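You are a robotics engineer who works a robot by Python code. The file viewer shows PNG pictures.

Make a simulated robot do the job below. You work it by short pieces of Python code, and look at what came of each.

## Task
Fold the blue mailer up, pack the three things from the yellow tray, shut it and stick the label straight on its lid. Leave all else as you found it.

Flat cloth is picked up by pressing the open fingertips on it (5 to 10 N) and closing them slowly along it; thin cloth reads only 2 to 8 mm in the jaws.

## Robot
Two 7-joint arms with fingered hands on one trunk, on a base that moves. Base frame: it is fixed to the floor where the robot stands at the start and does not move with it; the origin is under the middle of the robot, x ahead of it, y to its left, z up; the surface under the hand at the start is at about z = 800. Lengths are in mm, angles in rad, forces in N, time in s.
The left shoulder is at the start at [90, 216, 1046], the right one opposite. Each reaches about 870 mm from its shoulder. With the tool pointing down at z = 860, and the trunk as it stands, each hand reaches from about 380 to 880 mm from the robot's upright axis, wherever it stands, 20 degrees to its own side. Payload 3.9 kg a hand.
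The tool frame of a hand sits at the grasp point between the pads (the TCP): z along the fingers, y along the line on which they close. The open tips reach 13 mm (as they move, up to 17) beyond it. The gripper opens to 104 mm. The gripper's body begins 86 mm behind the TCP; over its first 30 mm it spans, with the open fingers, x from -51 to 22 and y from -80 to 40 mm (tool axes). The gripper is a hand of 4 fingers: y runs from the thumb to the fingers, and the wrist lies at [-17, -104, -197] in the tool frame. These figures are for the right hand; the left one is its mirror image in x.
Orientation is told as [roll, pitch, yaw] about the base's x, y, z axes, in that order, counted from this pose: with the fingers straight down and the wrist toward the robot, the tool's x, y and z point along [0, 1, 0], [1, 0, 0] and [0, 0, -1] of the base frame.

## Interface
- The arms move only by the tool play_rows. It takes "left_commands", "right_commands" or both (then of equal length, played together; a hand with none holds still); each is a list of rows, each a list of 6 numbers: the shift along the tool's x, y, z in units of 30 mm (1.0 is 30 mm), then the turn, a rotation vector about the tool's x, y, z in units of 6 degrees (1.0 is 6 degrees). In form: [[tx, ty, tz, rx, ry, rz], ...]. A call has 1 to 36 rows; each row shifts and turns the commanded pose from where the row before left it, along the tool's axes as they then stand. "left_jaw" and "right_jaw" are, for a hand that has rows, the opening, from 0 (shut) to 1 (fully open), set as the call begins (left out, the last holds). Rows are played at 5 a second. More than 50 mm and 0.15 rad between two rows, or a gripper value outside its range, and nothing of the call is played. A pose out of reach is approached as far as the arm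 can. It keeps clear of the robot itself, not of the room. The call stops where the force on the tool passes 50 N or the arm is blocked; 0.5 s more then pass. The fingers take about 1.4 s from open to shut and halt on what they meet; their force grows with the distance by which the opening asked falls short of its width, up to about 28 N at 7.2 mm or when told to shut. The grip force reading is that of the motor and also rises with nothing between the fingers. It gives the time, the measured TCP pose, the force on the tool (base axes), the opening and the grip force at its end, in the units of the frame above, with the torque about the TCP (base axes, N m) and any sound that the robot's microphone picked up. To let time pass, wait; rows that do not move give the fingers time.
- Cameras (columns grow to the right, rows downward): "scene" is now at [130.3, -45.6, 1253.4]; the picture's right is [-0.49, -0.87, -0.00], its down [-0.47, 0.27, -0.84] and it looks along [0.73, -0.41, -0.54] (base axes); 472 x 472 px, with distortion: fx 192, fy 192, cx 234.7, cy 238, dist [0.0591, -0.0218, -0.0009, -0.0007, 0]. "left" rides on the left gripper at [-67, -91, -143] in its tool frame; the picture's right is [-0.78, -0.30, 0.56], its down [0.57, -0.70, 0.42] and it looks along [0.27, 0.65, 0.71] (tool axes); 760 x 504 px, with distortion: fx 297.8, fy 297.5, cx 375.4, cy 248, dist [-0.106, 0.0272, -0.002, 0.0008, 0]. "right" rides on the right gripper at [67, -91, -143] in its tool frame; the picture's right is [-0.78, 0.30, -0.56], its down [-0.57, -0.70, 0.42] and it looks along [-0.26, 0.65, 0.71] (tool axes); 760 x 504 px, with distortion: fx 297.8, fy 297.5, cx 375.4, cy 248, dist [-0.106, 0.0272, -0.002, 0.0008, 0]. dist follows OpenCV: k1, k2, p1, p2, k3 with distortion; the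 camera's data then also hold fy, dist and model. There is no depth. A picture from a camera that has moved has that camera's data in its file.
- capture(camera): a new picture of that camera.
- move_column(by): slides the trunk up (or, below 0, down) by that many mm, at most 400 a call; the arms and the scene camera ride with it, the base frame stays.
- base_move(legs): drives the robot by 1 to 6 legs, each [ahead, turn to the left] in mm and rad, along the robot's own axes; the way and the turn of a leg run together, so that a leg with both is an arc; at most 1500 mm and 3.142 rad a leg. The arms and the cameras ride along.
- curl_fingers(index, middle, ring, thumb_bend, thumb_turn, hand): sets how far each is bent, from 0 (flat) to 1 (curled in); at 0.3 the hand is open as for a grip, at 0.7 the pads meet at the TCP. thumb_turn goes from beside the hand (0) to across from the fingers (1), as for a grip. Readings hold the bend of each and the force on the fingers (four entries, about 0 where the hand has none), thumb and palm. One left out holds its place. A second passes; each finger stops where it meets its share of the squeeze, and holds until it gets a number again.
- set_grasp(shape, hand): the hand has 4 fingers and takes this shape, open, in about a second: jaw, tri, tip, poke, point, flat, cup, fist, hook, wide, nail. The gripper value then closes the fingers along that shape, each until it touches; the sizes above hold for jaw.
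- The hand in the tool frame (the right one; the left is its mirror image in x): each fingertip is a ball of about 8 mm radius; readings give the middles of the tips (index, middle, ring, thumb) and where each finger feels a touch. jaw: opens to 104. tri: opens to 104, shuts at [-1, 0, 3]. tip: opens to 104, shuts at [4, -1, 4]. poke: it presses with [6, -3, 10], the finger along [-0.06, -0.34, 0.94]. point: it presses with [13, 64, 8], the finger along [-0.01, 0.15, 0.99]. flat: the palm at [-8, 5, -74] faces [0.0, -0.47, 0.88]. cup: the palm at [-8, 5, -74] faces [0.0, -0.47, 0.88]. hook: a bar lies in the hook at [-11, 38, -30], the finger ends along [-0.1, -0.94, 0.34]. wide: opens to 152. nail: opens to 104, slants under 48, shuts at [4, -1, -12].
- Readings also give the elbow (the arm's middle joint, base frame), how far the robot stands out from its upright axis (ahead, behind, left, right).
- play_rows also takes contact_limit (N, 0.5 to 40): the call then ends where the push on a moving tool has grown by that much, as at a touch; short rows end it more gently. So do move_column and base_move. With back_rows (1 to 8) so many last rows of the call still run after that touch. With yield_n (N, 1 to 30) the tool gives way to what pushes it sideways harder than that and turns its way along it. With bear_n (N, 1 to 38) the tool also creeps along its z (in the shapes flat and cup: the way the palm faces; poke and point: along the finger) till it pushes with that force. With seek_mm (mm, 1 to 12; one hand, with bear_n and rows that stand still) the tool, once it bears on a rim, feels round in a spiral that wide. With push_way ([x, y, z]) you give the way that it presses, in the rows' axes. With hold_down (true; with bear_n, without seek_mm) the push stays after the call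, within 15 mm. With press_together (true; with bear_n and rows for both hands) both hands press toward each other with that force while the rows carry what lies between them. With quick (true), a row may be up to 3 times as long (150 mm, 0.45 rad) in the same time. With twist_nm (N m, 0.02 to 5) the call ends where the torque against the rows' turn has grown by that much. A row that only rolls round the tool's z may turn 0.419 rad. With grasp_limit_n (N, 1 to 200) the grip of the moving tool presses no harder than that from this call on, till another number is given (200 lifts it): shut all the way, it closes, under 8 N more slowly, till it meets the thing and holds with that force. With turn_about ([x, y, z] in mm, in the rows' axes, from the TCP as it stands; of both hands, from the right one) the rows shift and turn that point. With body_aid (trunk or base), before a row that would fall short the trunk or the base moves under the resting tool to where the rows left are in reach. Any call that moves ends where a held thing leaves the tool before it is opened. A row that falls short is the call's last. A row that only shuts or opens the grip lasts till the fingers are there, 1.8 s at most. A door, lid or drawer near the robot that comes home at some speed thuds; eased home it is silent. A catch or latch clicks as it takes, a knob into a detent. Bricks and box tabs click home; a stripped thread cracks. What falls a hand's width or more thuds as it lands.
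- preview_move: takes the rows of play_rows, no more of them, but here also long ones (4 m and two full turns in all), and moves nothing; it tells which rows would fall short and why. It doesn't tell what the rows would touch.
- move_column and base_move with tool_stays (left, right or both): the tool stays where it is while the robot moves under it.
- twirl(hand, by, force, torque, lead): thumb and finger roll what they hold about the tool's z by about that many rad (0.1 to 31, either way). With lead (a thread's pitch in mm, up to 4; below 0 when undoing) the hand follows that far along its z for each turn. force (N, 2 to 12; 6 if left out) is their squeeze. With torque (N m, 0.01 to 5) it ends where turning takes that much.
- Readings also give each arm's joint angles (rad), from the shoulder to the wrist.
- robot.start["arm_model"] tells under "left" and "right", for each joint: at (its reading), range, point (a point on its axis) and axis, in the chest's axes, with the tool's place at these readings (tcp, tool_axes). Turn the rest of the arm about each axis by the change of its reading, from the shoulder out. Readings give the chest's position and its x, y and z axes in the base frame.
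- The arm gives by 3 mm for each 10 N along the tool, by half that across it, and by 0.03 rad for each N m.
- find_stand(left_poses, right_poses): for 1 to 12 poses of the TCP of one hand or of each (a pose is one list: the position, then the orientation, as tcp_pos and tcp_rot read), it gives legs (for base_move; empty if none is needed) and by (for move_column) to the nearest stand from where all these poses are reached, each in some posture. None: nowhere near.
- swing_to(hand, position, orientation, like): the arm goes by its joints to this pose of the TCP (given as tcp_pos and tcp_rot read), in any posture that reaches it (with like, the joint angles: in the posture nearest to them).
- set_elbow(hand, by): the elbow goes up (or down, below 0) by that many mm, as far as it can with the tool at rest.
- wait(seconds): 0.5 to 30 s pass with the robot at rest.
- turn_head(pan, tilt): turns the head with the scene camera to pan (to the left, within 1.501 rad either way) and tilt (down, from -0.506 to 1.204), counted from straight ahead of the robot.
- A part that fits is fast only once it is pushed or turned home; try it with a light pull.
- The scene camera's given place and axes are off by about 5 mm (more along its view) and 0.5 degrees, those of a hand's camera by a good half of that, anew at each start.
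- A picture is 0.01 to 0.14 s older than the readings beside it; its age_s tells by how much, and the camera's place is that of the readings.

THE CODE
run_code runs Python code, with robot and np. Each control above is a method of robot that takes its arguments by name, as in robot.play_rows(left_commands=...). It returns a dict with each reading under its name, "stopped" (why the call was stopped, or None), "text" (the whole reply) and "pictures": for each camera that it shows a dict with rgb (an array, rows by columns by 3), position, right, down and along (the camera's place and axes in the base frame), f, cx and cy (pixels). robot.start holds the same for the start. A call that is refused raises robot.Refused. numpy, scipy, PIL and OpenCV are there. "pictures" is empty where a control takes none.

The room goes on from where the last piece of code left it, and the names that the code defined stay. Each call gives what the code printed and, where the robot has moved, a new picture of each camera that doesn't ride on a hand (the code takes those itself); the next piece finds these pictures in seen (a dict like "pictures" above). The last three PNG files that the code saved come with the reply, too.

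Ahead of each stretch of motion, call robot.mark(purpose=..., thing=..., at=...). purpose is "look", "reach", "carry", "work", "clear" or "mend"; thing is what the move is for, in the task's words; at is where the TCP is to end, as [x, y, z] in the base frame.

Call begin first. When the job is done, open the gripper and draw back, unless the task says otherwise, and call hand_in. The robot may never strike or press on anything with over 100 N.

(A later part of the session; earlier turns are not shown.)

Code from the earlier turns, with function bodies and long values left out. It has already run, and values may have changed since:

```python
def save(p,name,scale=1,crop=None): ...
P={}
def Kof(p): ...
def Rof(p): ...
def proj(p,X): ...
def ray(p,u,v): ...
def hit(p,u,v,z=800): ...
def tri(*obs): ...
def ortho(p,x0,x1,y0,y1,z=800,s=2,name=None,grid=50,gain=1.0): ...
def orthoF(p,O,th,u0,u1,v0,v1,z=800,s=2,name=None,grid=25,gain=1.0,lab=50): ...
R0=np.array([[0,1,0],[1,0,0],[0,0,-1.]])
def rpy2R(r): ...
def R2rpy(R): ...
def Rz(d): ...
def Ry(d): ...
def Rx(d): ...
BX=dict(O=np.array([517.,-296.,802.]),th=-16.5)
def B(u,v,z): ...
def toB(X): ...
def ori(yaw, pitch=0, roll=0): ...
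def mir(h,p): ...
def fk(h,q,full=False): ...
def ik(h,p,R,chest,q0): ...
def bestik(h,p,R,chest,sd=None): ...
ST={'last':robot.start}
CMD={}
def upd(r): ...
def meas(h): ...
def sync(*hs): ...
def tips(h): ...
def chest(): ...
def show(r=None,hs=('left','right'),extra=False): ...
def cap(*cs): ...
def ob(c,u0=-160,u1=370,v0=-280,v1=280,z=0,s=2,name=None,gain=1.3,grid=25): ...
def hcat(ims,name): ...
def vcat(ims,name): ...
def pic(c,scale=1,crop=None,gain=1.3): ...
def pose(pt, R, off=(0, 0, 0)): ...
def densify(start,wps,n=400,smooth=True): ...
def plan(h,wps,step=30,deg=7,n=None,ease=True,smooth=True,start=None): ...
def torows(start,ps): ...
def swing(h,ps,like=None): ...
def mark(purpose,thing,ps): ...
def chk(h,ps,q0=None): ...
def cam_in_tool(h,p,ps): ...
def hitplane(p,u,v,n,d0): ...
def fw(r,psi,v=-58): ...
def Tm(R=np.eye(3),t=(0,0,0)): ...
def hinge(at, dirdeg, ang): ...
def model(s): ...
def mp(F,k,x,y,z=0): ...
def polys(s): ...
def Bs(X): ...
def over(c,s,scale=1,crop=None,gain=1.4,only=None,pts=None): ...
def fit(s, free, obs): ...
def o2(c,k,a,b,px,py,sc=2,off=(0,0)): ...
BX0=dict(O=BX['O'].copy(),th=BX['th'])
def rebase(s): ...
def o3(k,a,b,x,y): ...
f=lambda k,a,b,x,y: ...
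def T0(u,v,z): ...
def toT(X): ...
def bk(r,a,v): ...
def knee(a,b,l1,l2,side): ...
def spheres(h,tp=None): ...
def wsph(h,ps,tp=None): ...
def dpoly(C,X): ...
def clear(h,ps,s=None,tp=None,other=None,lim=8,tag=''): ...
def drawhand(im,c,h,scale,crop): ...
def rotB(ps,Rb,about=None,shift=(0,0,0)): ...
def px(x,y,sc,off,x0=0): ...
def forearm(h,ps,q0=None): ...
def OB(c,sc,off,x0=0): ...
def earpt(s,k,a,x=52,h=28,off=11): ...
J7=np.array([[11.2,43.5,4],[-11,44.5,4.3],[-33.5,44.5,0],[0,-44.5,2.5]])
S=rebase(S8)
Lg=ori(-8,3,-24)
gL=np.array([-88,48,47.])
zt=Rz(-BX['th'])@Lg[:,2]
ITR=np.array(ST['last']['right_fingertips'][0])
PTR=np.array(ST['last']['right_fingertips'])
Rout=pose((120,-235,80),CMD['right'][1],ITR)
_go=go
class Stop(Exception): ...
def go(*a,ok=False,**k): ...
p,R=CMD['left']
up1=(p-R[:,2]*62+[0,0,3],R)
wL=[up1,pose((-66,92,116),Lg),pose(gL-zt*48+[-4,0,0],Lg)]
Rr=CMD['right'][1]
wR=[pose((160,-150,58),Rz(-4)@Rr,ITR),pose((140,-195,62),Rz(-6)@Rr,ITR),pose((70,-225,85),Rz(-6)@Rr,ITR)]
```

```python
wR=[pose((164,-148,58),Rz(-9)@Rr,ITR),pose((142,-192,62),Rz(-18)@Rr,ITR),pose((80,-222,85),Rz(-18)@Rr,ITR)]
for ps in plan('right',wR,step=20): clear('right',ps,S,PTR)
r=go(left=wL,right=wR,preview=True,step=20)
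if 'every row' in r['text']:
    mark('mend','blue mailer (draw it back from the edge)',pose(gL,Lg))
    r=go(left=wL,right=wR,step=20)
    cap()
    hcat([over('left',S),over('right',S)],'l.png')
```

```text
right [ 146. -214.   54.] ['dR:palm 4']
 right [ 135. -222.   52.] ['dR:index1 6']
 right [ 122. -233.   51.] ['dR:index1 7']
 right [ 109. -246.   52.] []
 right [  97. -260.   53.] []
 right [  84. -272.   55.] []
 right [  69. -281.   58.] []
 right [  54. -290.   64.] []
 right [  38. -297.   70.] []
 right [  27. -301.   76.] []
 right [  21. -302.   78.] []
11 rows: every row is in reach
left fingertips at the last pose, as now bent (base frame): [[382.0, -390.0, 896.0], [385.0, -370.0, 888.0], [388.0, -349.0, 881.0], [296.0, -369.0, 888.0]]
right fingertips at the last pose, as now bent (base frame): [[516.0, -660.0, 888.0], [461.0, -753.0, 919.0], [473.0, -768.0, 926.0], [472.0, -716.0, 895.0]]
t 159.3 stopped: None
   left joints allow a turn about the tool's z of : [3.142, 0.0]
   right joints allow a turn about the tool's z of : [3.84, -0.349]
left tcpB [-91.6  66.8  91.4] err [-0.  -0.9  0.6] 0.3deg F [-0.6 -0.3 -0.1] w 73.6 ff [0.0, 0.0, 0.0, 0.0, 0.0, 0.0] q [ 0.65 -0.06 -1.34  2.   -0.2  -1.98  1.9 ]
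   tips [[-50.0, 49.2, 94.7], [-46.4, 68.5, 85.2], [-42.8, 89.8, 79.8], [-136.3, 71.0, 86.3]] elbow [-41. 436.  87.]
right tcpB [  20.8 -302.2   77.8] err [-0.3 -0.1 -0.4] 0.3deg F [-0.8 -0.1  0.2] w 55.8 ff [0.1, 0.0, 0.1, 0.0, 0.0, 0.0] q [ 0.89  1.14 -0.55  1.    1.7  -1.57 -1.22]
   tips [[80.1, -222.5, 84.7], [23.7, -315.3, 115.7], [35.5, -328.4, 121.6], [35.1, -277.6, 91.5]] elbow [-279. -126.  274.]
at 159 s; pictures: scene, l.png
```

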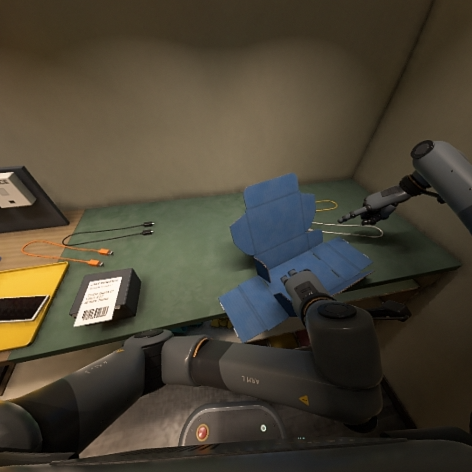

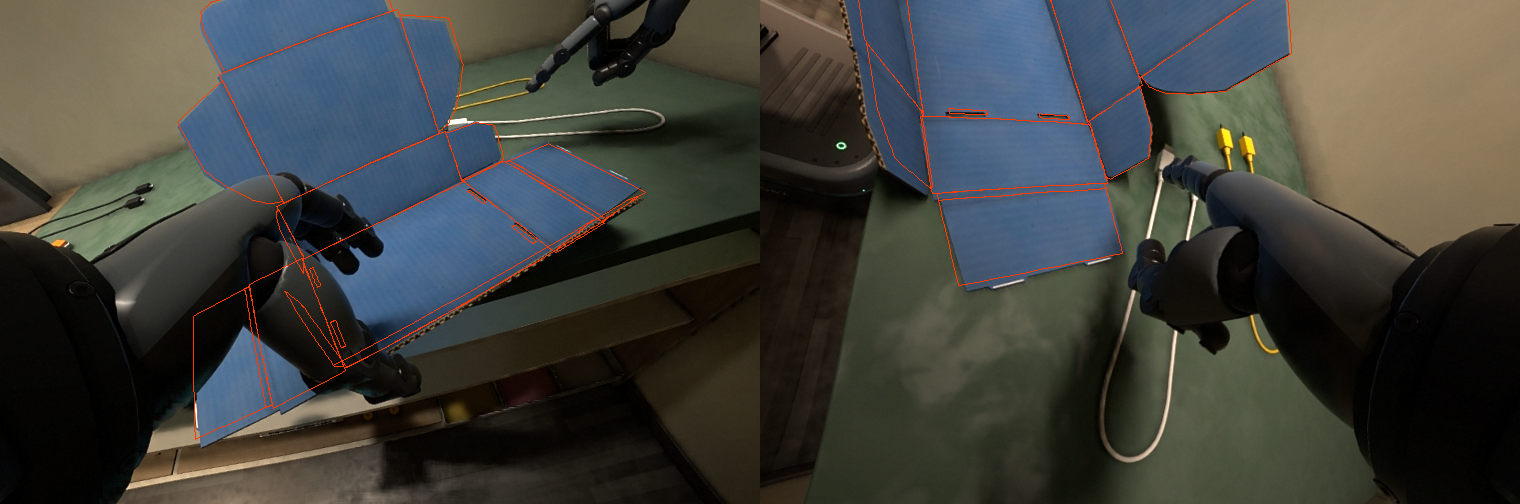

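```python
gL=np.array([-91,48,46.])
r=go(left=[pose(gL,Lg)],step=15,quiet=True)
r=go(left=[CMD['left']],left_jaw=0.0)
Z1=Rz(BX0['th'])
def poseT(pt,yaw,pitch,roll): return (T0(*pt),Rz(BX0['th']+yaw)@Ry(-pitch)@Rx(roll)@R0)
print(toT(CMD['left'][0]))
wL=[poseT((-132,-118,58),8,4,-22),poseT((-95,-30,60),3,5,-22),poseT((-68,40,56),0,6,-23),poseT((-66,44,47),0,6,-24)]
go(left=wL,preview=True,step=15);
cap();over('left',S).save('l.png')
```

```text
t 163.9 stopped: None
   left_mean force : [0.11, 0.08, 0.06]
   left_touch : [[-7.1, -1.0, 3.9], [11.5, -2.1, 3.9], [29.0, -5.0, 1.1], [-0.2, -4.6, 0.7]]
   right_mean force : [-0.16, 0.02, 0.11]
   left joints allow a turn about the tool's z of : [3.84, -0.175]
left tcpB [-90.7  48.   46.8] err [ 0.3 -0.   0.8] 0.4deg F [1.5 0.6 2.2] w 1.3 ff [13.8, 8.2, 2.6, 0.0, 23.1, 0.0] q [ 0.69 -0.03 -1.41  1.9  -0.15 -1.86  2.  ]
   tips [[-88.2, 39.5, 48.0], [-86.3, 56.3, 39.8], [-85.4, 74.4, 35.0], [-101.2, 49.0, 44.3]] elbow [-27. 439.  84.]
[-143.5 -141.1   46. ]
16 rows: every row is in reach
left fingertips at the last pose, as now bent (base frame): [[470.0, -246.0, 851.0], [474.0, -230.0, 843.0], [478.0, -213.0, 838.0], [458.0, -235.0, 847.0]]
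at 164 s; pictures: scene, l.png
```

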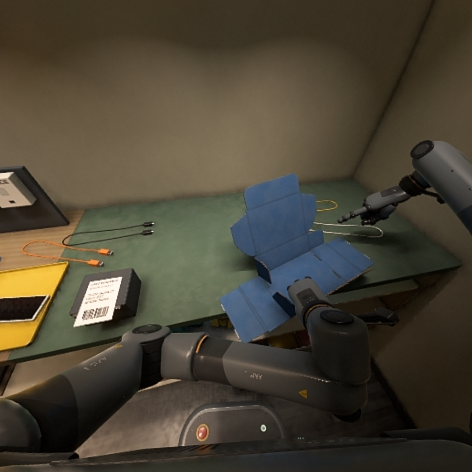

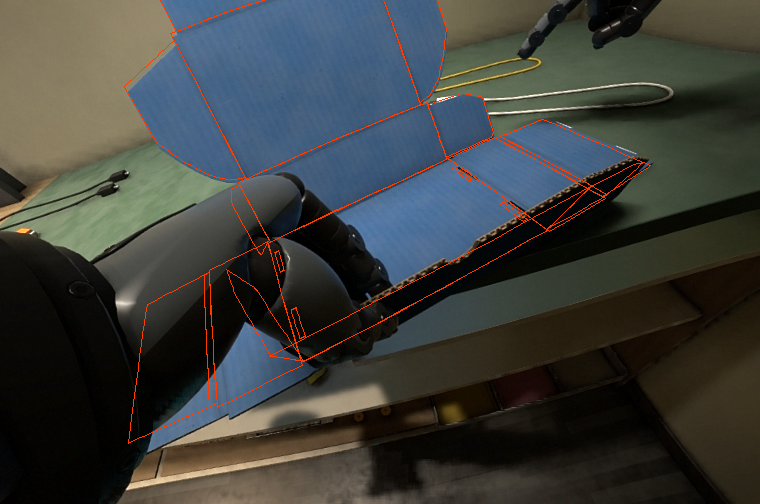

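```python
mark('mend','blue mailer (draw it back from the edge)',wL[-1])
r=go(left=wL,step=15,hold=1)
cap()
BX['O']=T0(15,-4,0);BX['th']=BX0['th']
S.update(f=82)
hcat([over('left',S),over('right',S)],'l.png')
```

```text
t 167.4 stopped: None
   left_touch : [[-8.2, -1.3, 3.4], [10.5, -3.2, 4.1], [29.5, -6.3, 0.4], [0.0, -4.9, 1.0]]
   left joints allow a turn about the tool's z of : [5.411, -0.524]
left tcpB [ 38.  201.2  48.5] err [-0.3 -0.2  1.5] 0.4deg F [-0.4  0.5  3.3] w 0.5 ff [13.0, 6.8, 4.1, 0.1, 24.5, 0.0] q [ 0.46  0.72 -1.19  2.44 -0.09 -1.49  1.74]
   tips [[39.0, 192.4, 49.9], [42.8, 209.5, 41.5], [47.7, 226.3, 36.3], [28.1, 203.3, 46.5]] elbow [ 24. 652. 109.]
at 167 s; pictures: scene, l.png
```

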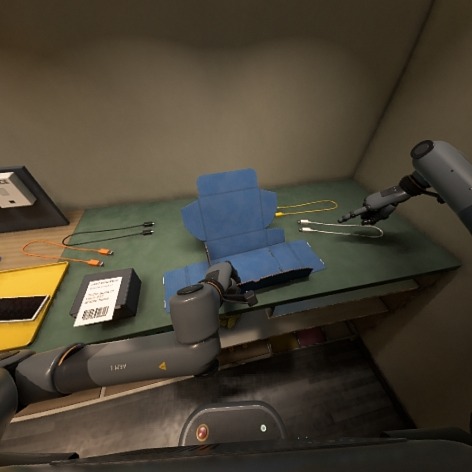

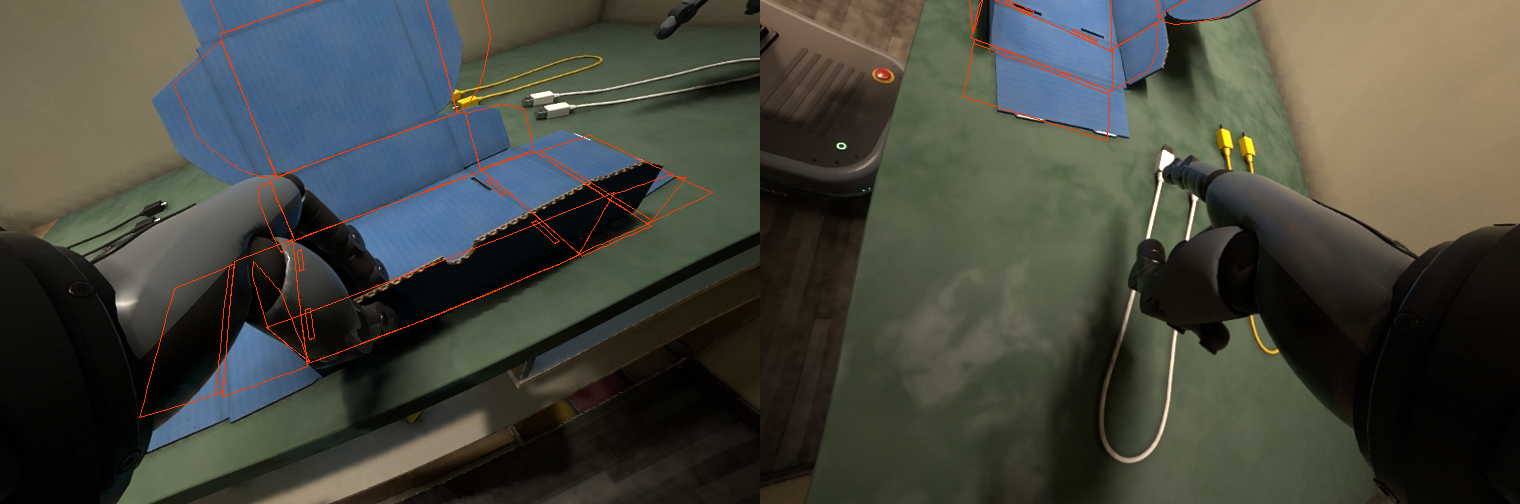

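```python
l=OB('left',1,(0,0));rr=OB('right',1,(0,0),760)
obs=[l('base',54,-106.5,472,178),l('base',24,-106.5,491,190),l('dL',59,-118,152,99),l('iR',66.5,69,564,130),l('beR',70,50,502,109),l('feR',70,-50,662,165),l('f',67.5,10,475,241),l('lid',0,-102,444,113),
rr('iR',66.5,69,1129,137),rr('iR',66.5,-69,997,111),rr('base',54,-106.5,1103,37),rr('base',24,-106.5,1081,30),rr('lid',0,-102,1165,19)]
S=rebase(fit(dict(S,yaw=7),['u','v','yaw','b','f'],obs))
print(toT(BX['O']));show(None)
cp,cR=chest();print('shoulders',toB(cp+cR@[90,216,24]),toB(cp+cR@[90,-216,24]))
seqB=[(-22,72,-14,38),(20,72,-16,30),(60,70,-18,22),(95,66,-20,20),(125,60,-20,20),(150,56,-20,20)]
WB=[pose(earpt(S,'beR',a,55,h),ori(y,pt),ITR) for a,y,pt,h in seqB]
for (a,*_),ps in zip(seqB,WB): clear('right',ps,dict(S,beR=max(a,0)),PTR,other=(meas('left'),None),lim=10,tag=str(a))
chk('right',WB);
```

```text
{'u': -1.0, 'v': 2.7, 'yaw': 6.4, 'b': 58.4, 'f': 84.6} res [ 2.4  1.1  1.1  1.4  0.9 -0.7  0.6  0.2  0.4 -0.5 -0.1 -2.9 -0.2  1.5 -4.3  2.7  0.3  2.  -1.  -1.4  1.7  2.9  1.3  1.2  0.7 -4.4]
frame {'O': array([ 531.4, -303.7,  803. ]), 'th': -10.1}
[14.  -1.3  0. ]
left tcpB [-74.7  53.6  48.5] err [-0.2 -0.3  1.5] 0.4deg F [-0.5  0.4  3.3] w 0.5 ff [13.0, 6.8, 4.1, 0.1, 24.5, 0.0] q [ 0.46  0.72 -1.19  2.44 -0.09 -1.49  1.74]
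   tips [[-72.0, 45.2, 49.9], [-71.6, 62.7, 41.5], [-70.0, 80.2, 36.3], [-84.9, 53.8, 46.5]] elbow [-175.  494.  109.]
right tcpB [   4.6 -443.4   78.2] err [-0.2  0.2  0. ] 0.4deg F [ 0.2 -0.3 -0.9] w 55.8 ff [0.0, 0.1, 0.0, 0.1, 0.0, 0.0] q [ 0.89  1.14 -0.55  1.    1.69 -1.57 -1.22]
   tips [[47.6, -353.7, 84.9], [9.9, -455.5, 116.1], [24.1, -466.2, 122.0], [14.0, -416.4, 91.8]] elbow [-325. -325.  275.]
shoulders [-332.6  358.9  333.4] [-434.6  -60.9  333.4]
-22 right [ 105. -256.   16.] ['beR:index2 2']
20 right [  68. -264.   33.] ['beR:index2 -10']
60 right [  32. -245.   47.] ['beR:index2 -3']
95 right [  12. -213.   56.] ['beR:index2 1']
125 right [   6. -181.   54.] ['beR:index2 0']
150 right [  12. -159.   46.] ['beR:index2 1']
right [ 105.4 -256.    16. ] err 0.0 [ 1.14  0.89 -1.04  1.08  1.77 -1.36 -1.16] elbow [-244. -276.  274.] wrist [ 105. -312.  232.]
right [  67.8 -264.5   33.2] err 0.0 [ 1.12  1.07 -1.07  1.34  1.81 -1.33 -1.07] elbow [-281. -307.  292.] wrist [  69. -314.  251.]
right [  31.5 -245.4   47.4] err 0.0 [ 1.1   1.22 -1.1   1.6   1.8  -1.28 -0.9 ] elbow [-314. -327.  310.] wrist [  34. -287.  267.]
right [  12.2 -212.8   56.3] err 0.0 [ 1.13  1.27 -1.14  1.78  1.75 -1.24 -0.69] elbow [-325. -332.  322.] wrist [  15. -248.  277.]
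right [   6. -181.   54.] err 0.0 [ 1.13  1.27 -1.15  1.88  1.69 -1.19 -0.48] elbow [-325. -332.  321.] wrist [   5. -216.  274.]
right [  11.8 -158.8   46.4] err 0.0 [ 1.13  1.23 -1.17  1.89  1.63 -1.17 -0.35] elbow [-315. -328.  315.] wrist [   8. -194.  267.]
at 167 s; pictures: none, as the robot has not moved
```

```python
p,R=CMD['left']
seqB=[(-20,72,-17,40),(20,72,-17,30),(60,70,-18,20),(95,66,-20,16),(125,60,-20,14),(152,56,-20,14)]
WB=[pose(earpt(S,'beR',a,55,h),ori(y,pt),ITR) for a,y,pt,h in seqB]
pre=[pose((118,-235,62),ori(70,-12),ITR),pose((128,-186,34),ori(72,-16),ITR),WB[0]]
for ps in plan('right',pre,step=25): clear('right',ps,S,PTR)
r=go(right=pre+WB[1:],preview=True,step=20)
assert 'every row' in r['text']
mark('reach','blue mailer back right ear',WB[0])
r=go(left=[(p+[0,0,-3.5],R)],right=pre,step=25)
mark('work','blue mailer back right ear',WB[-1])
r=go(right=WB[1:],step=15,hold=1)
cap();St=dict(S,beR=148)
hcat([over('left',St),over('right',St)],'l.png')
```

```text
right [  11. -439.   78.] []
 right [  25. -428.   78.] []
 right [  43. -413.   76.] []
 right [  59. -396.   73.] []
 right [  73. -379.   70.] []
 right [  86. -360.   65.] []
 right [  97. -340.   60.] []
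 right [ 106. -320.   54.] []
 right [ 113. -300.   44.] []
 right [ 113. -279.   34.] []
 right [ 108. -264.   27.] ['beR:index2 7']
 right [ 105. -257.   24.] ['beR:index2 2']
24 rows: every row is in reach
right fingertips at the last pose, as now bent (base frame): [[570.0, -378.0, 834.0], [522.0, -468.0, 882.0], [534.0, -481.0, 889.0], [529.0, -434.0, 852.0]]
t 170.3 stopped: None
   left_touch : [[-7.5, -1.0, 2.4], [10.3, -3.1, 4.4], [29.0, -5.7, 0.0], [0.3, -5.1, 0.9]]
   left joints allow a turn about the tool's z of : [5.585, -0.524]
   right joints allow a turn about the tool's z of : [3.491, -0.349]
left tcpB [-74.3  54.5  48. ] err [0.1 0.6 4.5] 0.3deg F [-0.7 -0.6  6.5] w 0.2 ff [13.2, 8.2, 4.1, 0.1, 25.3, 0.0] q [ 0.46  0.73 -1.19  2.44 -0.09 -1.48  1.74]
   tips [[-71.7, 46.1, 49.4], [-71.2, 63.5, 41.0], [-69.6, 81.0, 35.7], [-84.5, 54.7, 46.0]] elbow [-177.  495.  112.]
right tcpB [ 104.1 -257.8   25.2] err [-0.9 -0.9  1.5] 0.4deg F [ 0.7 -0.3  0.2] w 55.8 ff [0.1, 0.1, 0.0, 0.1, 0.0, 0.0] q [ 1.02  0.79 -0.75  1.1   1.49 -1.51 -1.11]
   tips [[118.7, -159.4, 20.8], [114.0, -263.8, 63.7], [130.9, -269.1, 69.6], [105.5, -228.0, 35.7]] elbow [-243. -265.  242.]
t 173.9 stopped: None
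   left_touch : [[-8.0, -1.6, 2.6], [9.8, -4.3, 2.9], [29.3, -5.9, 0.7], [-1.1, -5.0, 0.5]]
   right_touch : [[12.9, 105.8, -23.9], None, None, None]
   right joints allow a turn about the tool's z of : [3.491, -2.793]
right tcpB [  10.2 -157.3   41.5] err [0.3 0.2 0.9] 0.2deg F [-0.8 -0.7  0. ] w 56.7 ff [0.7, 0.0, 0.0, 0.0, 0.1, 0.0] q [ 0.77  1.03 -0.71  1.87  1.38 -1.45 -0.37]
   tips [[51.6, -66.0, 33.2], [19.5, -163.9, 80.1], [34.4, -173.3, 86.0], [20.0, -128.5, 50.2]] elbow [-320. -313.  226.]
at 174 s; pictures: scene, l.png
```

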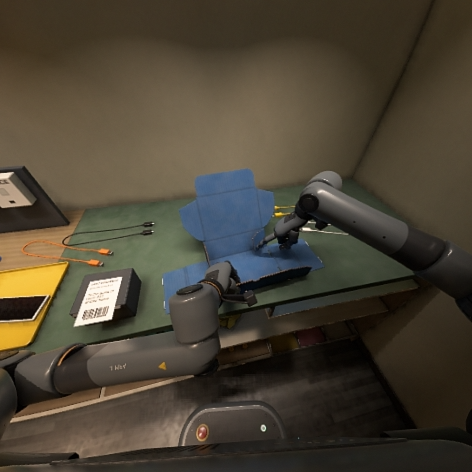

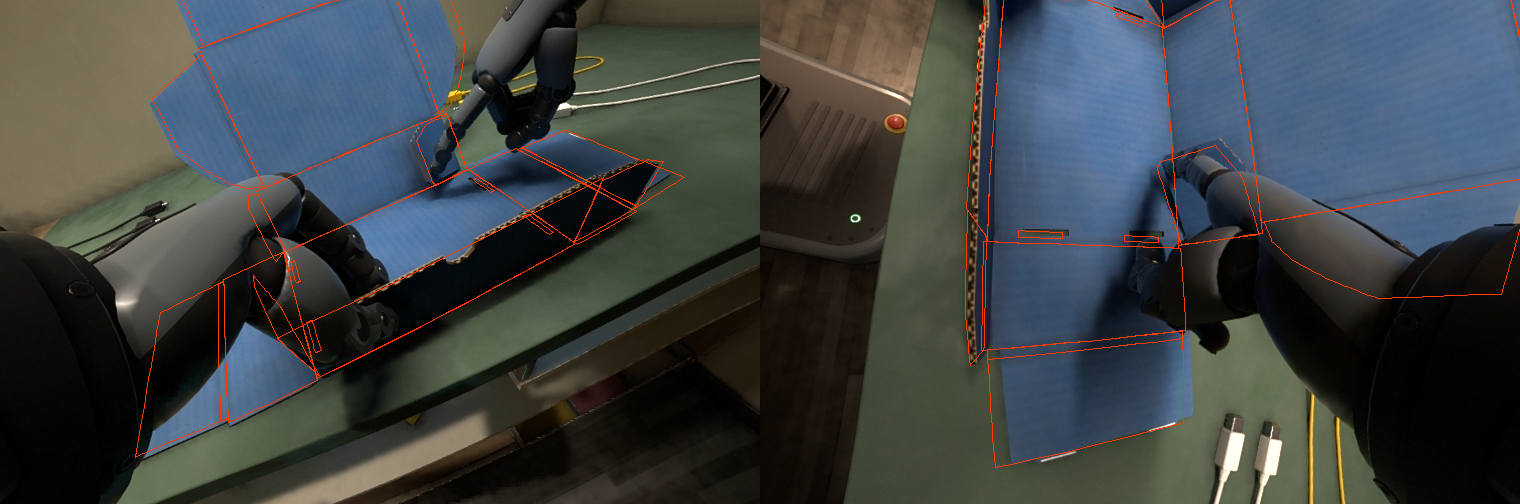

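```python
S.update(beR=78,b=56,yaw=1.2,u=1)
S=rebase(S)
Ro=ori(62,4)
W1=[pose(earpt(S,'beR',115,57,20,13),ori(60,-20),ITR),pose(earpt(S,'beR',72,62,30,17),ori(64,-16),ITR),pose((95,-195,55),ori(64,-6),ITR),pose((158,-178,52),ori(60,2),ITR),pose((170,-125,50),Ro,ITR)]
W2=[pose(bk(110,52,-112),Ro,ITR),pose(bk(108,74,-110),ori(68,6),ITR)]
W3=[pose(bk(110,50,-118),ori(64,4),ITR),pose(bk(110,44,-180),ori(64,2),ITR)]
for ps in plan('right',W1,step=35): clear('right',ps,S,PTR)
for ps,b in zip(W2+W3,(70,89,67,67)): clear('right',ps,dict(S,b=b),PTR,tag=str(b))
go(right=W1+W2+W3,preview=True,step=25);
```

```text
frame {'O': array([ 532.4, -303.9,  803. ]), 'th': -8.9}
 right [   4. -166.   47.] ['beR:middle1 -2']
 right [   3. -187.   58.] []
 right [   9. -217.   58.] ['beR:index2 -10']
 right [  20. -246.   58.] []
 right [  37. -272.   52.] []
 right [  61. -289.   43.] []
 right [  90. -284.   34.] []
 right [ 118. -273.   27.] []
 right [ 136. -249.   21.] []
 right [ 141. -226.   20.] []
 right [ 141. -215.   19.] ['dR:index1 8']
70 right [ 112. -202.   56.] ['dR:index1 -9']
89 right [  84. -202.   70.] ['dR:index1 -1']
67 right [ 118. -209.   54.] ['dR:index1 -10']
67 right [ 126. -272.   49.] []
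21 rows: every row is in reach
right fingertips at the last pose, as now bent (base frame): [[657.0, -502.0, 885.0], [616.0, -610.0, 888.0], [629.0, -623.0, 894.0], [623.0, -568.0, 871.0]]
at 174 s; pictures: scene
```

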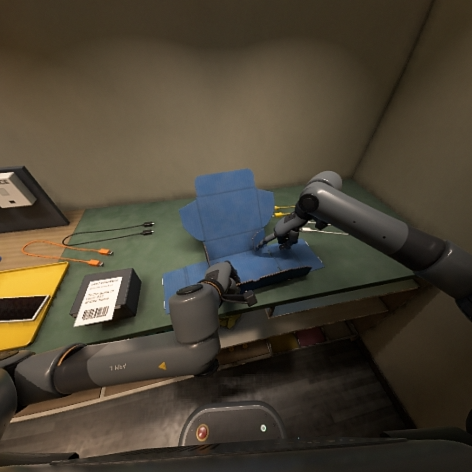

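```python
W3=[pose(bk(110,43,-118),ori(64,4),ITR),pose(bk(108,42,-178),ori(62,2),ITR)]
mark('work','blue mailer back wall',W2[-1])
r=go(right=W1,step=25,quiet=True)
r=go(right=W2,step=16,hold=1)
cap('left');A=over('left',dict(S,b=88),1,(140,0,700,400))
mark('clear','blue mailer back wall',W3[-1])
r=go(right=W3,step=16)
cap();S['b']=66
hcat([A,over('left',S,1,(140,0,700,400)),over('right',S,1,(0,0,600,400))],'l.png')
```

```text
t 179.7 stopped: None
   left_touch : [[-7.4, -0.9, 3.3], [8.7, -3.7, 3.0], [28.6, -7.2, -0.6], [-0.1, -6.6, 0.3]]
   right_touch : [[22.2, 45.1, -66.5], None, None, None]
   right joints allow a turn about the tool's z of : [3.84, -1.047]
right tcpB [  84.1 -203.7   69.9] err [-0.3 -1.9 -0.1] 0.2deg F [0.4 0.4 0.1] w 62.2 ff [0.4, 0.0, 0.0, 0.1, 0.1, 0.0] q [ 0.84  0.89 -0.5   1.34  1.76 -1.44 -1.04]
   tips [[104.9, -107.0, 110.6], [88.2, -223.8, 104.4], [103.8, -232.3, 110.0], [85.1, -179.8, 90.6]] elbow [-292. -287.  219.]
t 182.0 stopped: None
   left_touch : [[-8.3, -1.0, 2.8], [10.7, -4.2, 2.8], [29.0, -7.3, -0.9], [0.5, -6.1, 0.6]]
   right joints allow a turn about the tool's z of : [3.316, -0.175]
right tcpB [ 124.6 -269.4   46.7] err [ 0.2 -0.2  1.7] 0.3deg F [ 0.6  0.9 -0.8] w 56.1 ff [0.0, 0.0, 0.1, 0.0, 0.1, 0.1] q [ 1.04  0.75 -0.56  0.85  1.66 -1.47 -1.21]
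   tips [[153.9, -176.9, 74.9], [127.7, -287.9, 82.2], [142.5, -297.8, 87.8], [128.8, -244.7, 66.0]] elbow [-244. -251.  243.]
at 182 s; pictures: scene, l.png
```

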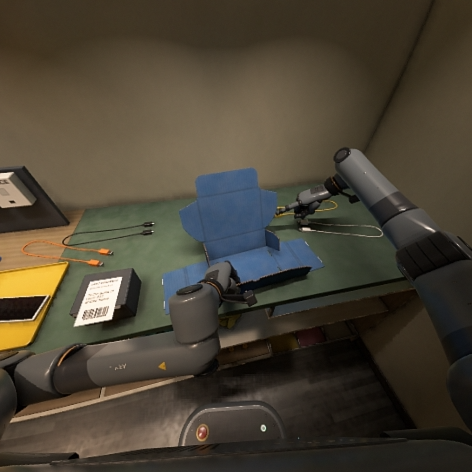

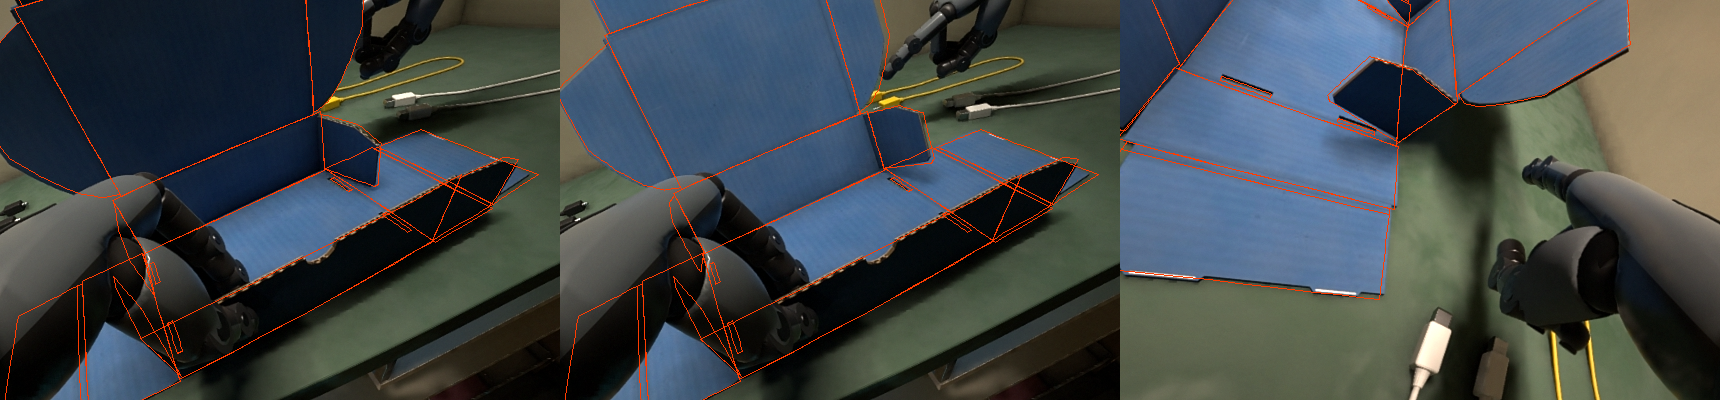

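```python
S.update(feR=-5)
seqF=[(-28,80,-12,34),(15,80,-14,32),(55,82,-16,32),(95,85,-18,32),(128,88,-20,32),(160,90,-20,32)]
WF=[pose(earpt(S,'feR',a,55,h),ori(y,pt),ITR) for a,y,pt,h in seqF]
pre=[pose((20,-225,75),ori(72,-4),ITR),pose((-100,-205,48),ori(79,-10),ITR),WF[0]]
for ps in plan('right',pre,step=35): clear('right',ps,S,PTR)
for (a,*_),ps in zip(seqF,WF): clear('right',ps,dict(S,feR=max(a,0)),PTR,other=(meas('left'),None),lim=10,tag=str(a))
r=go(right=pre+WF[1:],preview=True,step=22)
assert 'every row' in r['text']
```

```text
right [ 116. -276.   47.] []
 right [  96. -290.   51.] []
 right [  67. -305.   55.] []
 right [  36. -316.   57.] []
 right [   4. -322.   58.] []
 right [ -29. -324.   56.] []
 right [ -61. -322.   52.] []
 right [ -92. -314.   45.] []
 right [-106. -288.   36.] []
 right [-111. -264.   30.] []
 right [-112. -253.   27.] []
-28 right [-112. -253.   27.] []
15 right [ -73. -266.   32.] ['feR:index2 -2']
55 right [ -35. -251.   39.] ['feR:index2 0']
95 right [ -13. -216.   44.] ['feR:index2 0']
128 right [ -13. -184.   47.] ['feR:index2 0', 'beR:ring1 9']
160 right [ -31. -160.   45.] ['feR:index2 0']
25 rows: every row is in reach
right fingertips at the last pose, as now bent (base frame): [[476.0, -357.0, 838.0], [489.0, -459.0, 886.0], [506.0, -462.0, 893.0], [475.0, -427.0, 856.0]]
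at 182 s; pictures: scene
```

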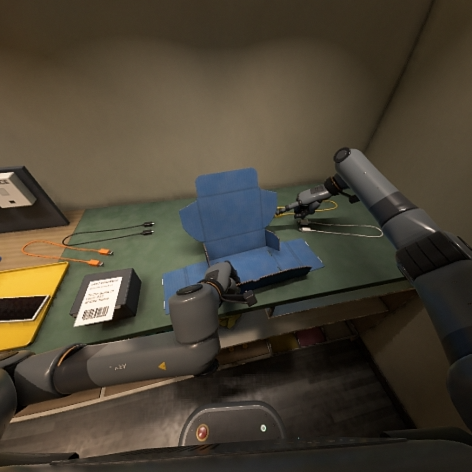

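```python
mark('reach','blue mailer front right ear',WF[0])
r=go(right=pre,step=28,quiet=True)
mark('work','blue mailer front right ear',WF[-1])
r=go(right=WF[1:],step=16,hold=1)
cap('left');A=over('left',dict(S,feR=160),1,(300,60,740,360))
Rw=ori(88,-9)
W=[pose(earpt(S,'feR',118,57,34,13),ori(88,-20),ITR),pose(earpt(S,'feR',72,60,38,16),ori(87,-17),ITR),pose((-12,-235,34),ori(88,-11),ITR),pose((-5,-278,11),Rw,ITR)]
for ps in W[2:]: clear('right',ps,S,PTR,lim=14)
mark('reach','blue mailer right side wall',W[-1])
r=go(right=W,step=22)
cap();S['feR']=81
hcat([A,over('left',S,1,(300,60,740,360)),over('right',S,1,(0,0,600,400))],'l.png')
```

```text
t 188.4 stopped: None
   left_touch : [[-7.3, -0.8, 3.1], [10.0, -4.0, 3.4], [28.5, -8.3, 0.2], [1.2, -5.8, 1.1]]
   right_touch : [[22.8, 91.4, -17.4], None, None, None]
   right joints allow a turn about the tool's z of : [2.443, -2.618]
right tcpB [ -30.7 -158.6   45.1] err [-0.1  1.7  0.5] 0.4deg F [0.7 0.7 0. ] w 50.6 ff [0.6, 0.0, 0.1, 0.0, 0.1, 0.0] q [ 0.73  1.06 -0.66  1.94  1.54 -1.58 -0.93]
   tips [[-46.7, -67.7, 31.6], [-19.4, -159.0, 83.7], [-1.7, -158.6, 89.6], [-38.5, -129.3, 53.9]] elbow [-345. -312.  227.]
 right [   1. -334.   29.] []
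 right [   8. -376.    2.] ['table:index2 6']
t 191.5 stopped: None
   left_touch : [[-7.8, -1.2, 3.9], [10.3, -3.7, 3.5], [27.9, -7.5, -0.2], [1.3, -5.1, 1.2]]
   right joints allow a turn about the tool's z of : [4.712, -0.349]
right tcpB [   8.3 -375.7    2.6] err [-0.1  0.6  0.4] 0.1deg F [-1.   0.  -0.3] w 56.0 ff [0.0, 0.1, 0.0, 0.1, 0.1, 0.1] q [ 0.91  0.94 -0.62  0.92  1.64 -1.7  -1.73]
   tips [[-5.4, -277.4, 11.7], [19.5, -383.9, 40.3], [37.2, -385.1, 46.2], [1.3, -348.4, 16.9]] elbow [-290. -289.  241.]
at 192 s; pictures: scene, l.png
```

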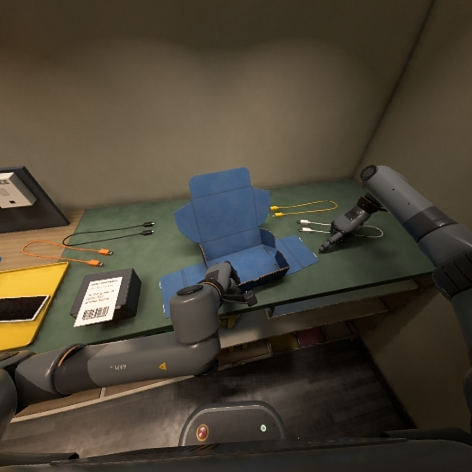

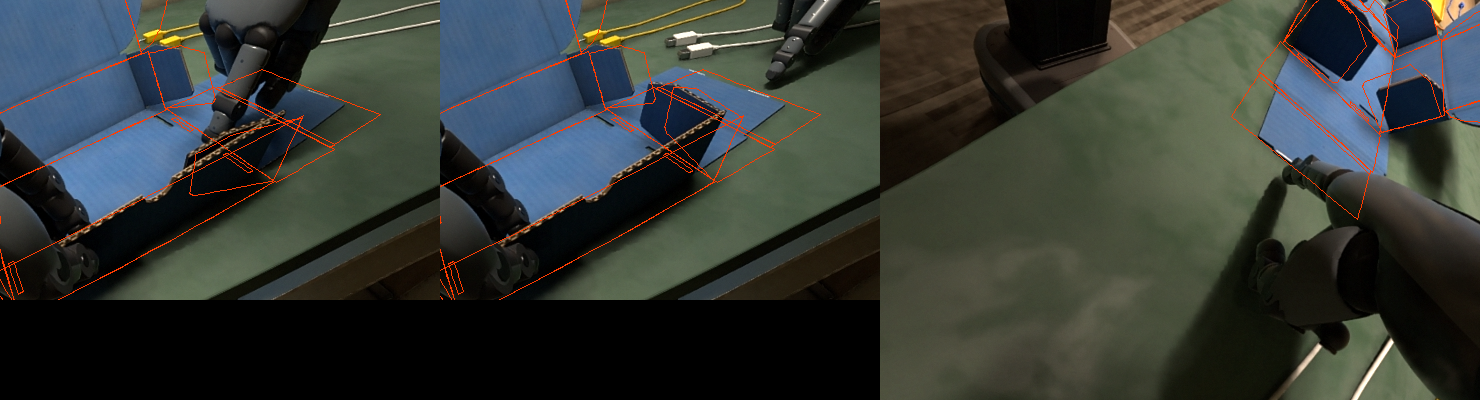

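```python
show(None)
hcat([pic('left',2.2,(330,60,720,330),1.6),pic('right',2.6,(330,0,630,228),1.6)],'l.png')
```

```text
left tcpB [-73.5  55.2  46.6] err [ 0.8 -0.3  3.1] 0.5deg F [-0.4 -0.8  3.8] w 0.0 ff [16.7, 7.4, 0.6, 0.0, 24.2, 0.0] q [ 0.46  0.73 -1.19  2.44 -0.09 -1.48  1.74]
   tips [[-71.4, 47.9, 46.7], [-70.4, 64.1, 40.0], [-69.9, 81.6, 35.5], [-84.3, 55.5, 44.0]] elbow [-167.  499.  110.]
right tcpB [   8.3 -375.7    2.6] err [-0.1  0.6  0.4] 0.1deg F [-1.   0.  -0.3] w 56.0 ff [0.0, 0.1, 0.0, 0.1, 0.1, 0.1] q [ 0.91  0.94 -0.62  0.92  1.64 -1.7  -1.73]
   tips [[-5.4, -277.4, 11.7], [19.5, -383.9, 40.3], [37.2, -385.1, 46.2], [1.3, -348.4, 16.9]] elbow [-290. -289.  241.]
at 192 s; pictures: l.png
```

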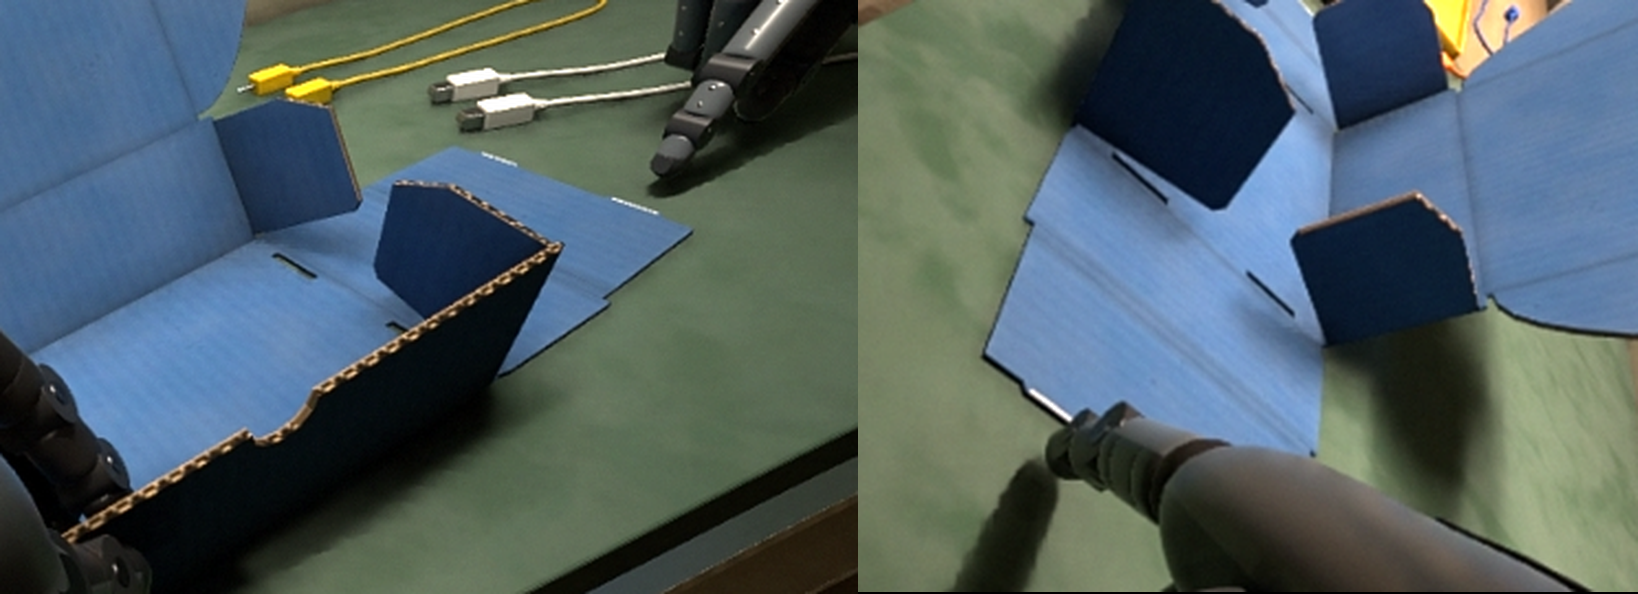

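```python
l=OB('left',2.2,(330,60));rr=OB('right',2.6,(330,0),858)
obs=[l('base',54,-106.5,273,255),l('base',24,-106.5,316,276),l('iR',66.5,69,454,147),l('iR',66.5,-69,694,231),l('f',67.5,10,313,393),l('f',67.5,110.5,560,247),l('lid',0,-102,199,118),l('beR',70,50,333,110),l('feR',70,-50,393,184),
rr('iR',66.5,-69,984,354),rr('base',54,-106.5,1293,316),rr('base',24,-106.5,1248,273),rr('base',-54,-106.5,1112,155),rr('lid',0,-102,1489,296),rr('oR',68.5,-75.5,1025,220),rr('beR',70,50,1418,194),rr('feR',70,-6.5,1224,209)]
S=rebase(fit(dict(S,yaw=5),['u','v','yaw','b','f','beR','feR'],obs))
show(None)
def wingpt(sd,al,be,x=48,u=0,off=11):
    F,_=model({'o'+sd:al,'i'+sd:be}); return mp(F,'i'+sd,x,-u if sd=='L' else u,-off)
J62=np.array([[10.7,39.5,4],[-11,40,4.3],[-33,40,0],[0,-40.5,3]]);M62=J62[1]
Sx=dict(S,beR=90,feR=90)
for al,be,pt in [(75,0,28),(90,5,28),(90,45,28),(90,90,26),(90,120,14),(90,145,4),(90,160,0)]:
    ps=pose(wingpt('R',al,be,48,5),ori(90,pt),M62)
    clear('right',ps,dict(Sx,oR=al,iR=be),J62,other=(meas('left'),None),lim=8,tag=f'{al},{be} {wingpt("R",al,be).round()}')
```

```text
{'u': 5.8, 'v': 8.8, 'yaw': 4.7, 'b': 63.9, 'f': 81.3, 'beR': 76.3, 'feR': 87.5} res [ 1.5  2.2  0.3  3.4  0.4  0.4  3.5  0.4 -0.6  1.8  1.3 -1.9 -0.1  3.   0.5 -0.2 -0.3  1.   2.1 -0.1  0.9  0.7  0.7  1.3  2.   1.9 -1.3  0.2  2.6 -0.7 -0.2
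 -0.5  2.   2.1]
frame {'O': array([ 539.5, -296.1,  803. ]), 'th': -4.2}
left tcpB [-75.2  52.7  46.6] err [ 0.8 -0.4  3.1] 0.5deg F [-0.4 -0.7  3.8] w 0.0 ff [16.7, 7.4, 0.6, 0.0, 24.2, 0.0] q [ 0.46  0.73 -1.19  2.44 -0.09 -1.48  1.74]
   tips [[-73.8, 45.3, 46.7], [-71.4, 61.3, 40.0], [-69.5, 78.8, 35.5], [-86.0, 53.9, 44.0]] elbow [-132.  503.  110.]
right tcpB [ -29.  -383.5    2.6] err [-0.1  0.6  0.4] 0.1deg F [-1.   0.1 -0.3] w 56.0 ff [0.0, 0.1, 0.0, 0.1, 0.1, 0.1] q [ 0.91  0.94 -0.62  0.92  1.64 -1.7  -1.73]
   tips [[-34.6, -284.3, 11.7], [-18.5, -392.5, 40.3], [-1.0, -395.2, 46.2], [-33.7, -355.7, 16.9]] elbow [-320. -273.  241.]
75,0 [   0. -155.  115.] right [  -6. -193.  100.] ['iR:middle2 -5']
90,5 [   0. -120.  123.] right [  -6. -157.  108.] ['iR:middle2 0']
90,45 [ -0. -85. 116.] right [  -6. -122.  101.] ['iR:middle2 1']
90,90 [ -0. -61.  84.] right [ -6. -99.  70.] ['iR:middle2 1']
90,120 [ -0. -61.  57.] right [  -6. -101.   52.] ['iR:index2 0']
90,145 [ -0. -71.  37.] right [  -6. -111.   39.] ['iR:index2 0']
90,160 [ -0. -80.  28.] right [  -6. -120.   32.] ['iR:index2 0']
at 192 s; pictures: none, as the robot has not moved
```

```python
Lhold=(meas('left')[0],CMD['left'][1])
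Lup=rotB(Lhold,Rx(-5),about=(0,113,-2.5),shift=(0,0,5))
Rw=ori(86,-9)
mark('work','blue mailer (tip it to get under the right side wall)',Lup)
r=go(left=[Lup],right=[pose((-2,-276,9),Rw,ITR)],step=8,deg=2,hold=1)
cap()
St=dict(S,rx=-5,z=12)
hcat([over('left',St,1.6,(330,60,720,330)),over('right',St,1.9,(330,0,630,228))],'l.png')
```

```text
t 193.5 stopped: None
   left_touch : [[-7.9, -0.9, 3.1], [11.4, -4.0, 2.8], [28.9, -7.1, -0.1], [0.6, -5.9, 0.9]]
   left joints allow a turn about the tool's z of : [6.283, -0.698]
   right joints allow a turn about the tool's z of : [4.363, 0.0]
left tcpB [-74.   56.4  58.3] err [ 1.2 -0.8  1.6] 0.5deg F [-0.   0.6  0.1] w 0.0 ff [13.7, 9.3, 0.3, 0.0, 23.5, 0.0] q [ 0.41  0.78 -1.15  2.47 -0.13 -1.39  1.77]
   tips [[-72.6, 49.0, 59.0], [-70.2, 64.5, 51.0], [-67.4, 81.7, 46.0], [-84.8, 57.5, 55.6]] elbow [-143.  518.  111.]
right tcpB [   8.6 -376.6    0.8] err [ 0.6 -1.9  0.6] 0.3deg F [-0.2  0.4  0.3] w 56.0 ff [0.1, 0.0, 0.1, 0.1, 0.0, 0.1] q [ 1.11  0.75 -0.69  0.56  1.56 -1.72 -1.89]
   tips [[-1.6, -277.8, 9.6], [19.6, -385.0, 38.5], [37.2, -386.8, 44.3], [2.6, -349.0, 15.0]] elbow [-257. -237.  258.]
at 194 s; pictures: scene, l.png
```

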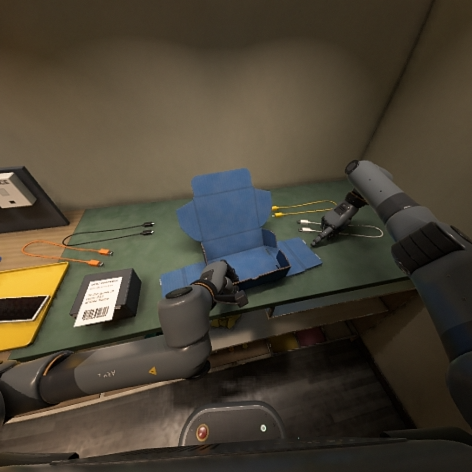

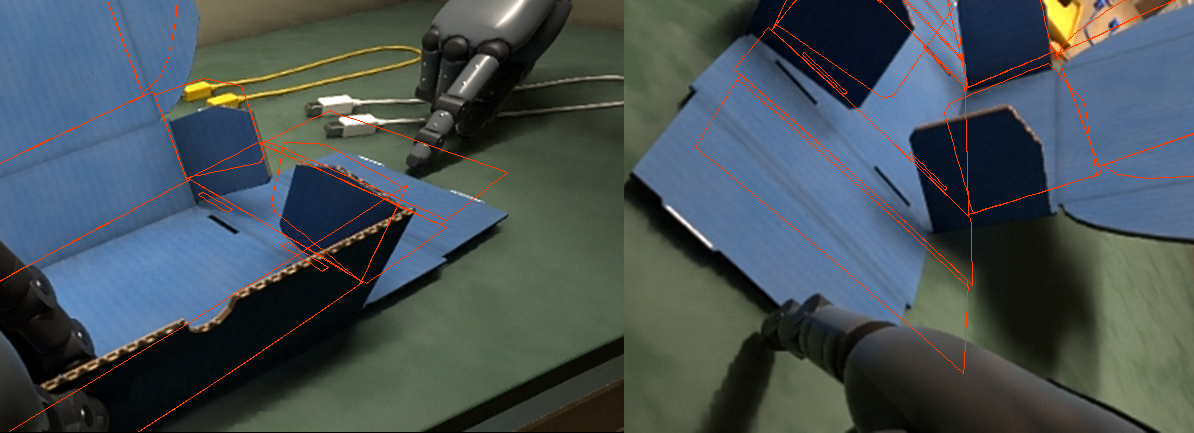

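```python
Lup2=rotB(Lup,Rx(-3),shift=(2,0,16))
mark('work','blue mailer (tip it to get under the right side wall)',Lup2)
r=go(left=[Lup2],right=[pose((-52,-276,8),Rw,ITR)],step=14,deg=2,hold=1)
cap()
hcat([pic('left',2.2,(330,60,720,330),1.6),pic('right',2.6,(330,0,630,228),1.6)],'l.png')
```

```text
t 195.4 stopped: None
   left_touch : [[-7.8, -1.0, 2.4], [11.2, -4.1, 2.8], [29.1, -5.5, 0.0], [0.9, -5.7, 0.9]]
   left joints allow a turn about the tool's z of : [6.283, -0.698]
   right joints allow a turn about the tool's z of : [3.491, -1.571]
left tcpB [-72.8  56.9  72.8] err [ 0.4 -0.3  0.1] 0.3deg F [0.5 0.4 1. ] w 0.0 ff [13.1, 9.8, 0.7, 0.0, 23.5, 0.0] q [ 0.4   0.81 -1.13  2.5  -0.12 -1.35  1.79]
   tips [[-71.4, 49.5, 73.9], [-69.0, 64.5, 65.0], [-66.2, 81.4, 59.2], [-83.6, 57.8, 70.1]] elbow [-144.  528.  118.]
right tcpB [ -41.7 -375.3   -2.3] err [ 0.3 -0.6 -1.5] 0.1deg F [0.8 0.2 0.8] w 56.0 ff [0.0, 0.0, 0.0, 0.0, 0.0, 0.1] q [ 0.85  0.98 -0.62  1.04  1.68 -1.69 -1.72]
   tips [[-52.1, -276.5, 6.8], [-30.8, -383.8, 35.4], [-13.2, -385.7, 41.3], [-47.8, -347.7, 12.0]] elbow [-339. -283.  236.]
at 195 s; pictures: scene, l.png
```

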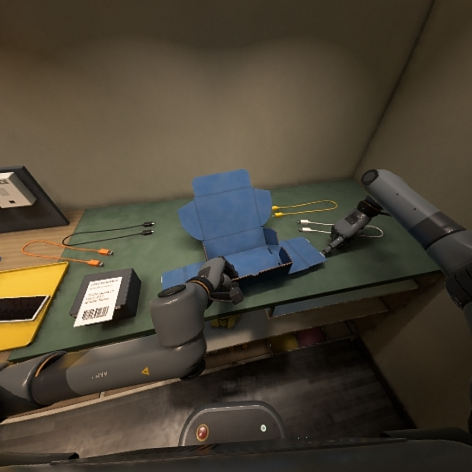

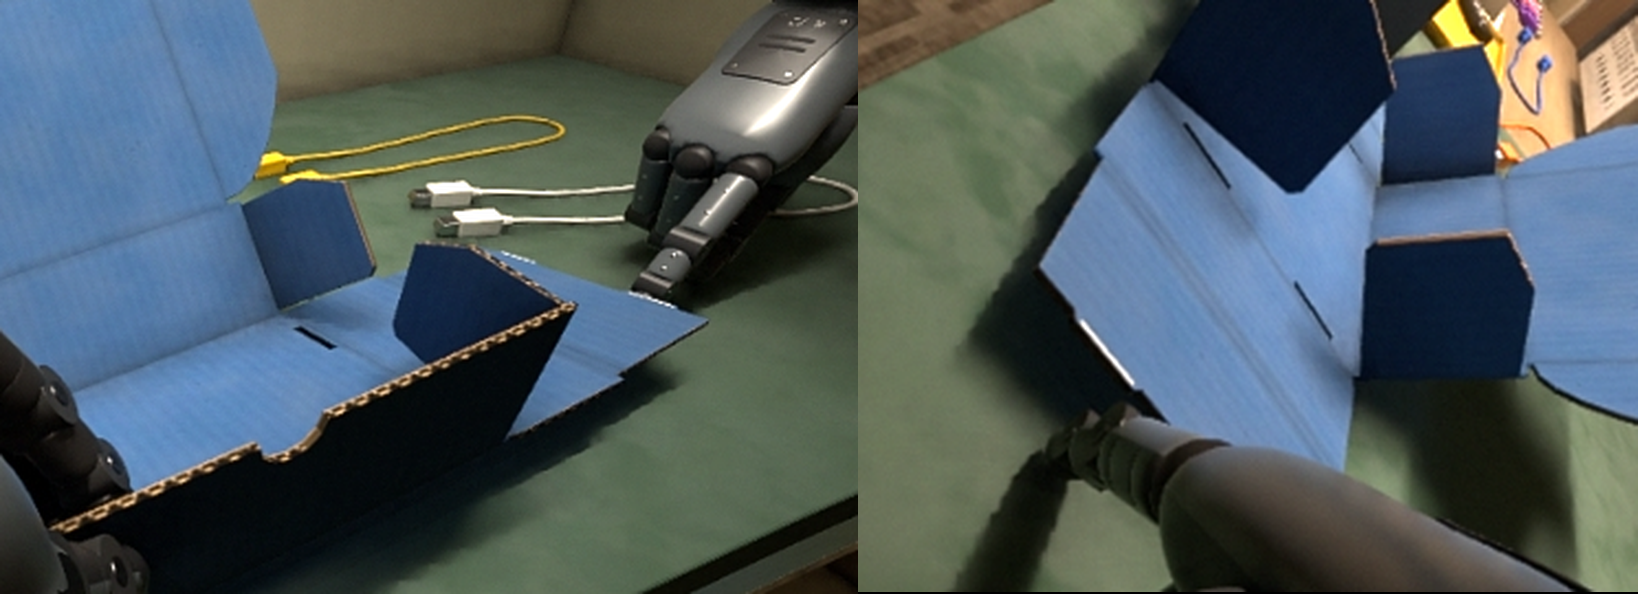

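```python
for nm,a,b in [('front corner',(709,321),(1037,268)),('tab front',(677,307),(1080,320)),('tab back',(630,292),(1135,387)),('slot',(296,329),(1331,337)),('beR corner',(346,181),(1510,233))]:
    X,e=tri((P['left'],*px(*a,2.2,(330,60))),(P['right'],*px(*b,2.6,(330,0),858)));print(nm,toB(X),e)
```

```text
front corner [ -91.6 -250.8   30.8] [2.1, 2.1]
tab front [ -75.1 -254.3   29.1] [1.4, 1.4]
tab back [ -51.5 -256.4   25.4] [1.2, 1.2]
slot [  39.6 -111.7    9.4] [2.1, 2.1]
beR corner [  37.3 -131.7   87.7] [1.0, 1.0]
at 195 s; pictures: none, as the robot has not moved
```

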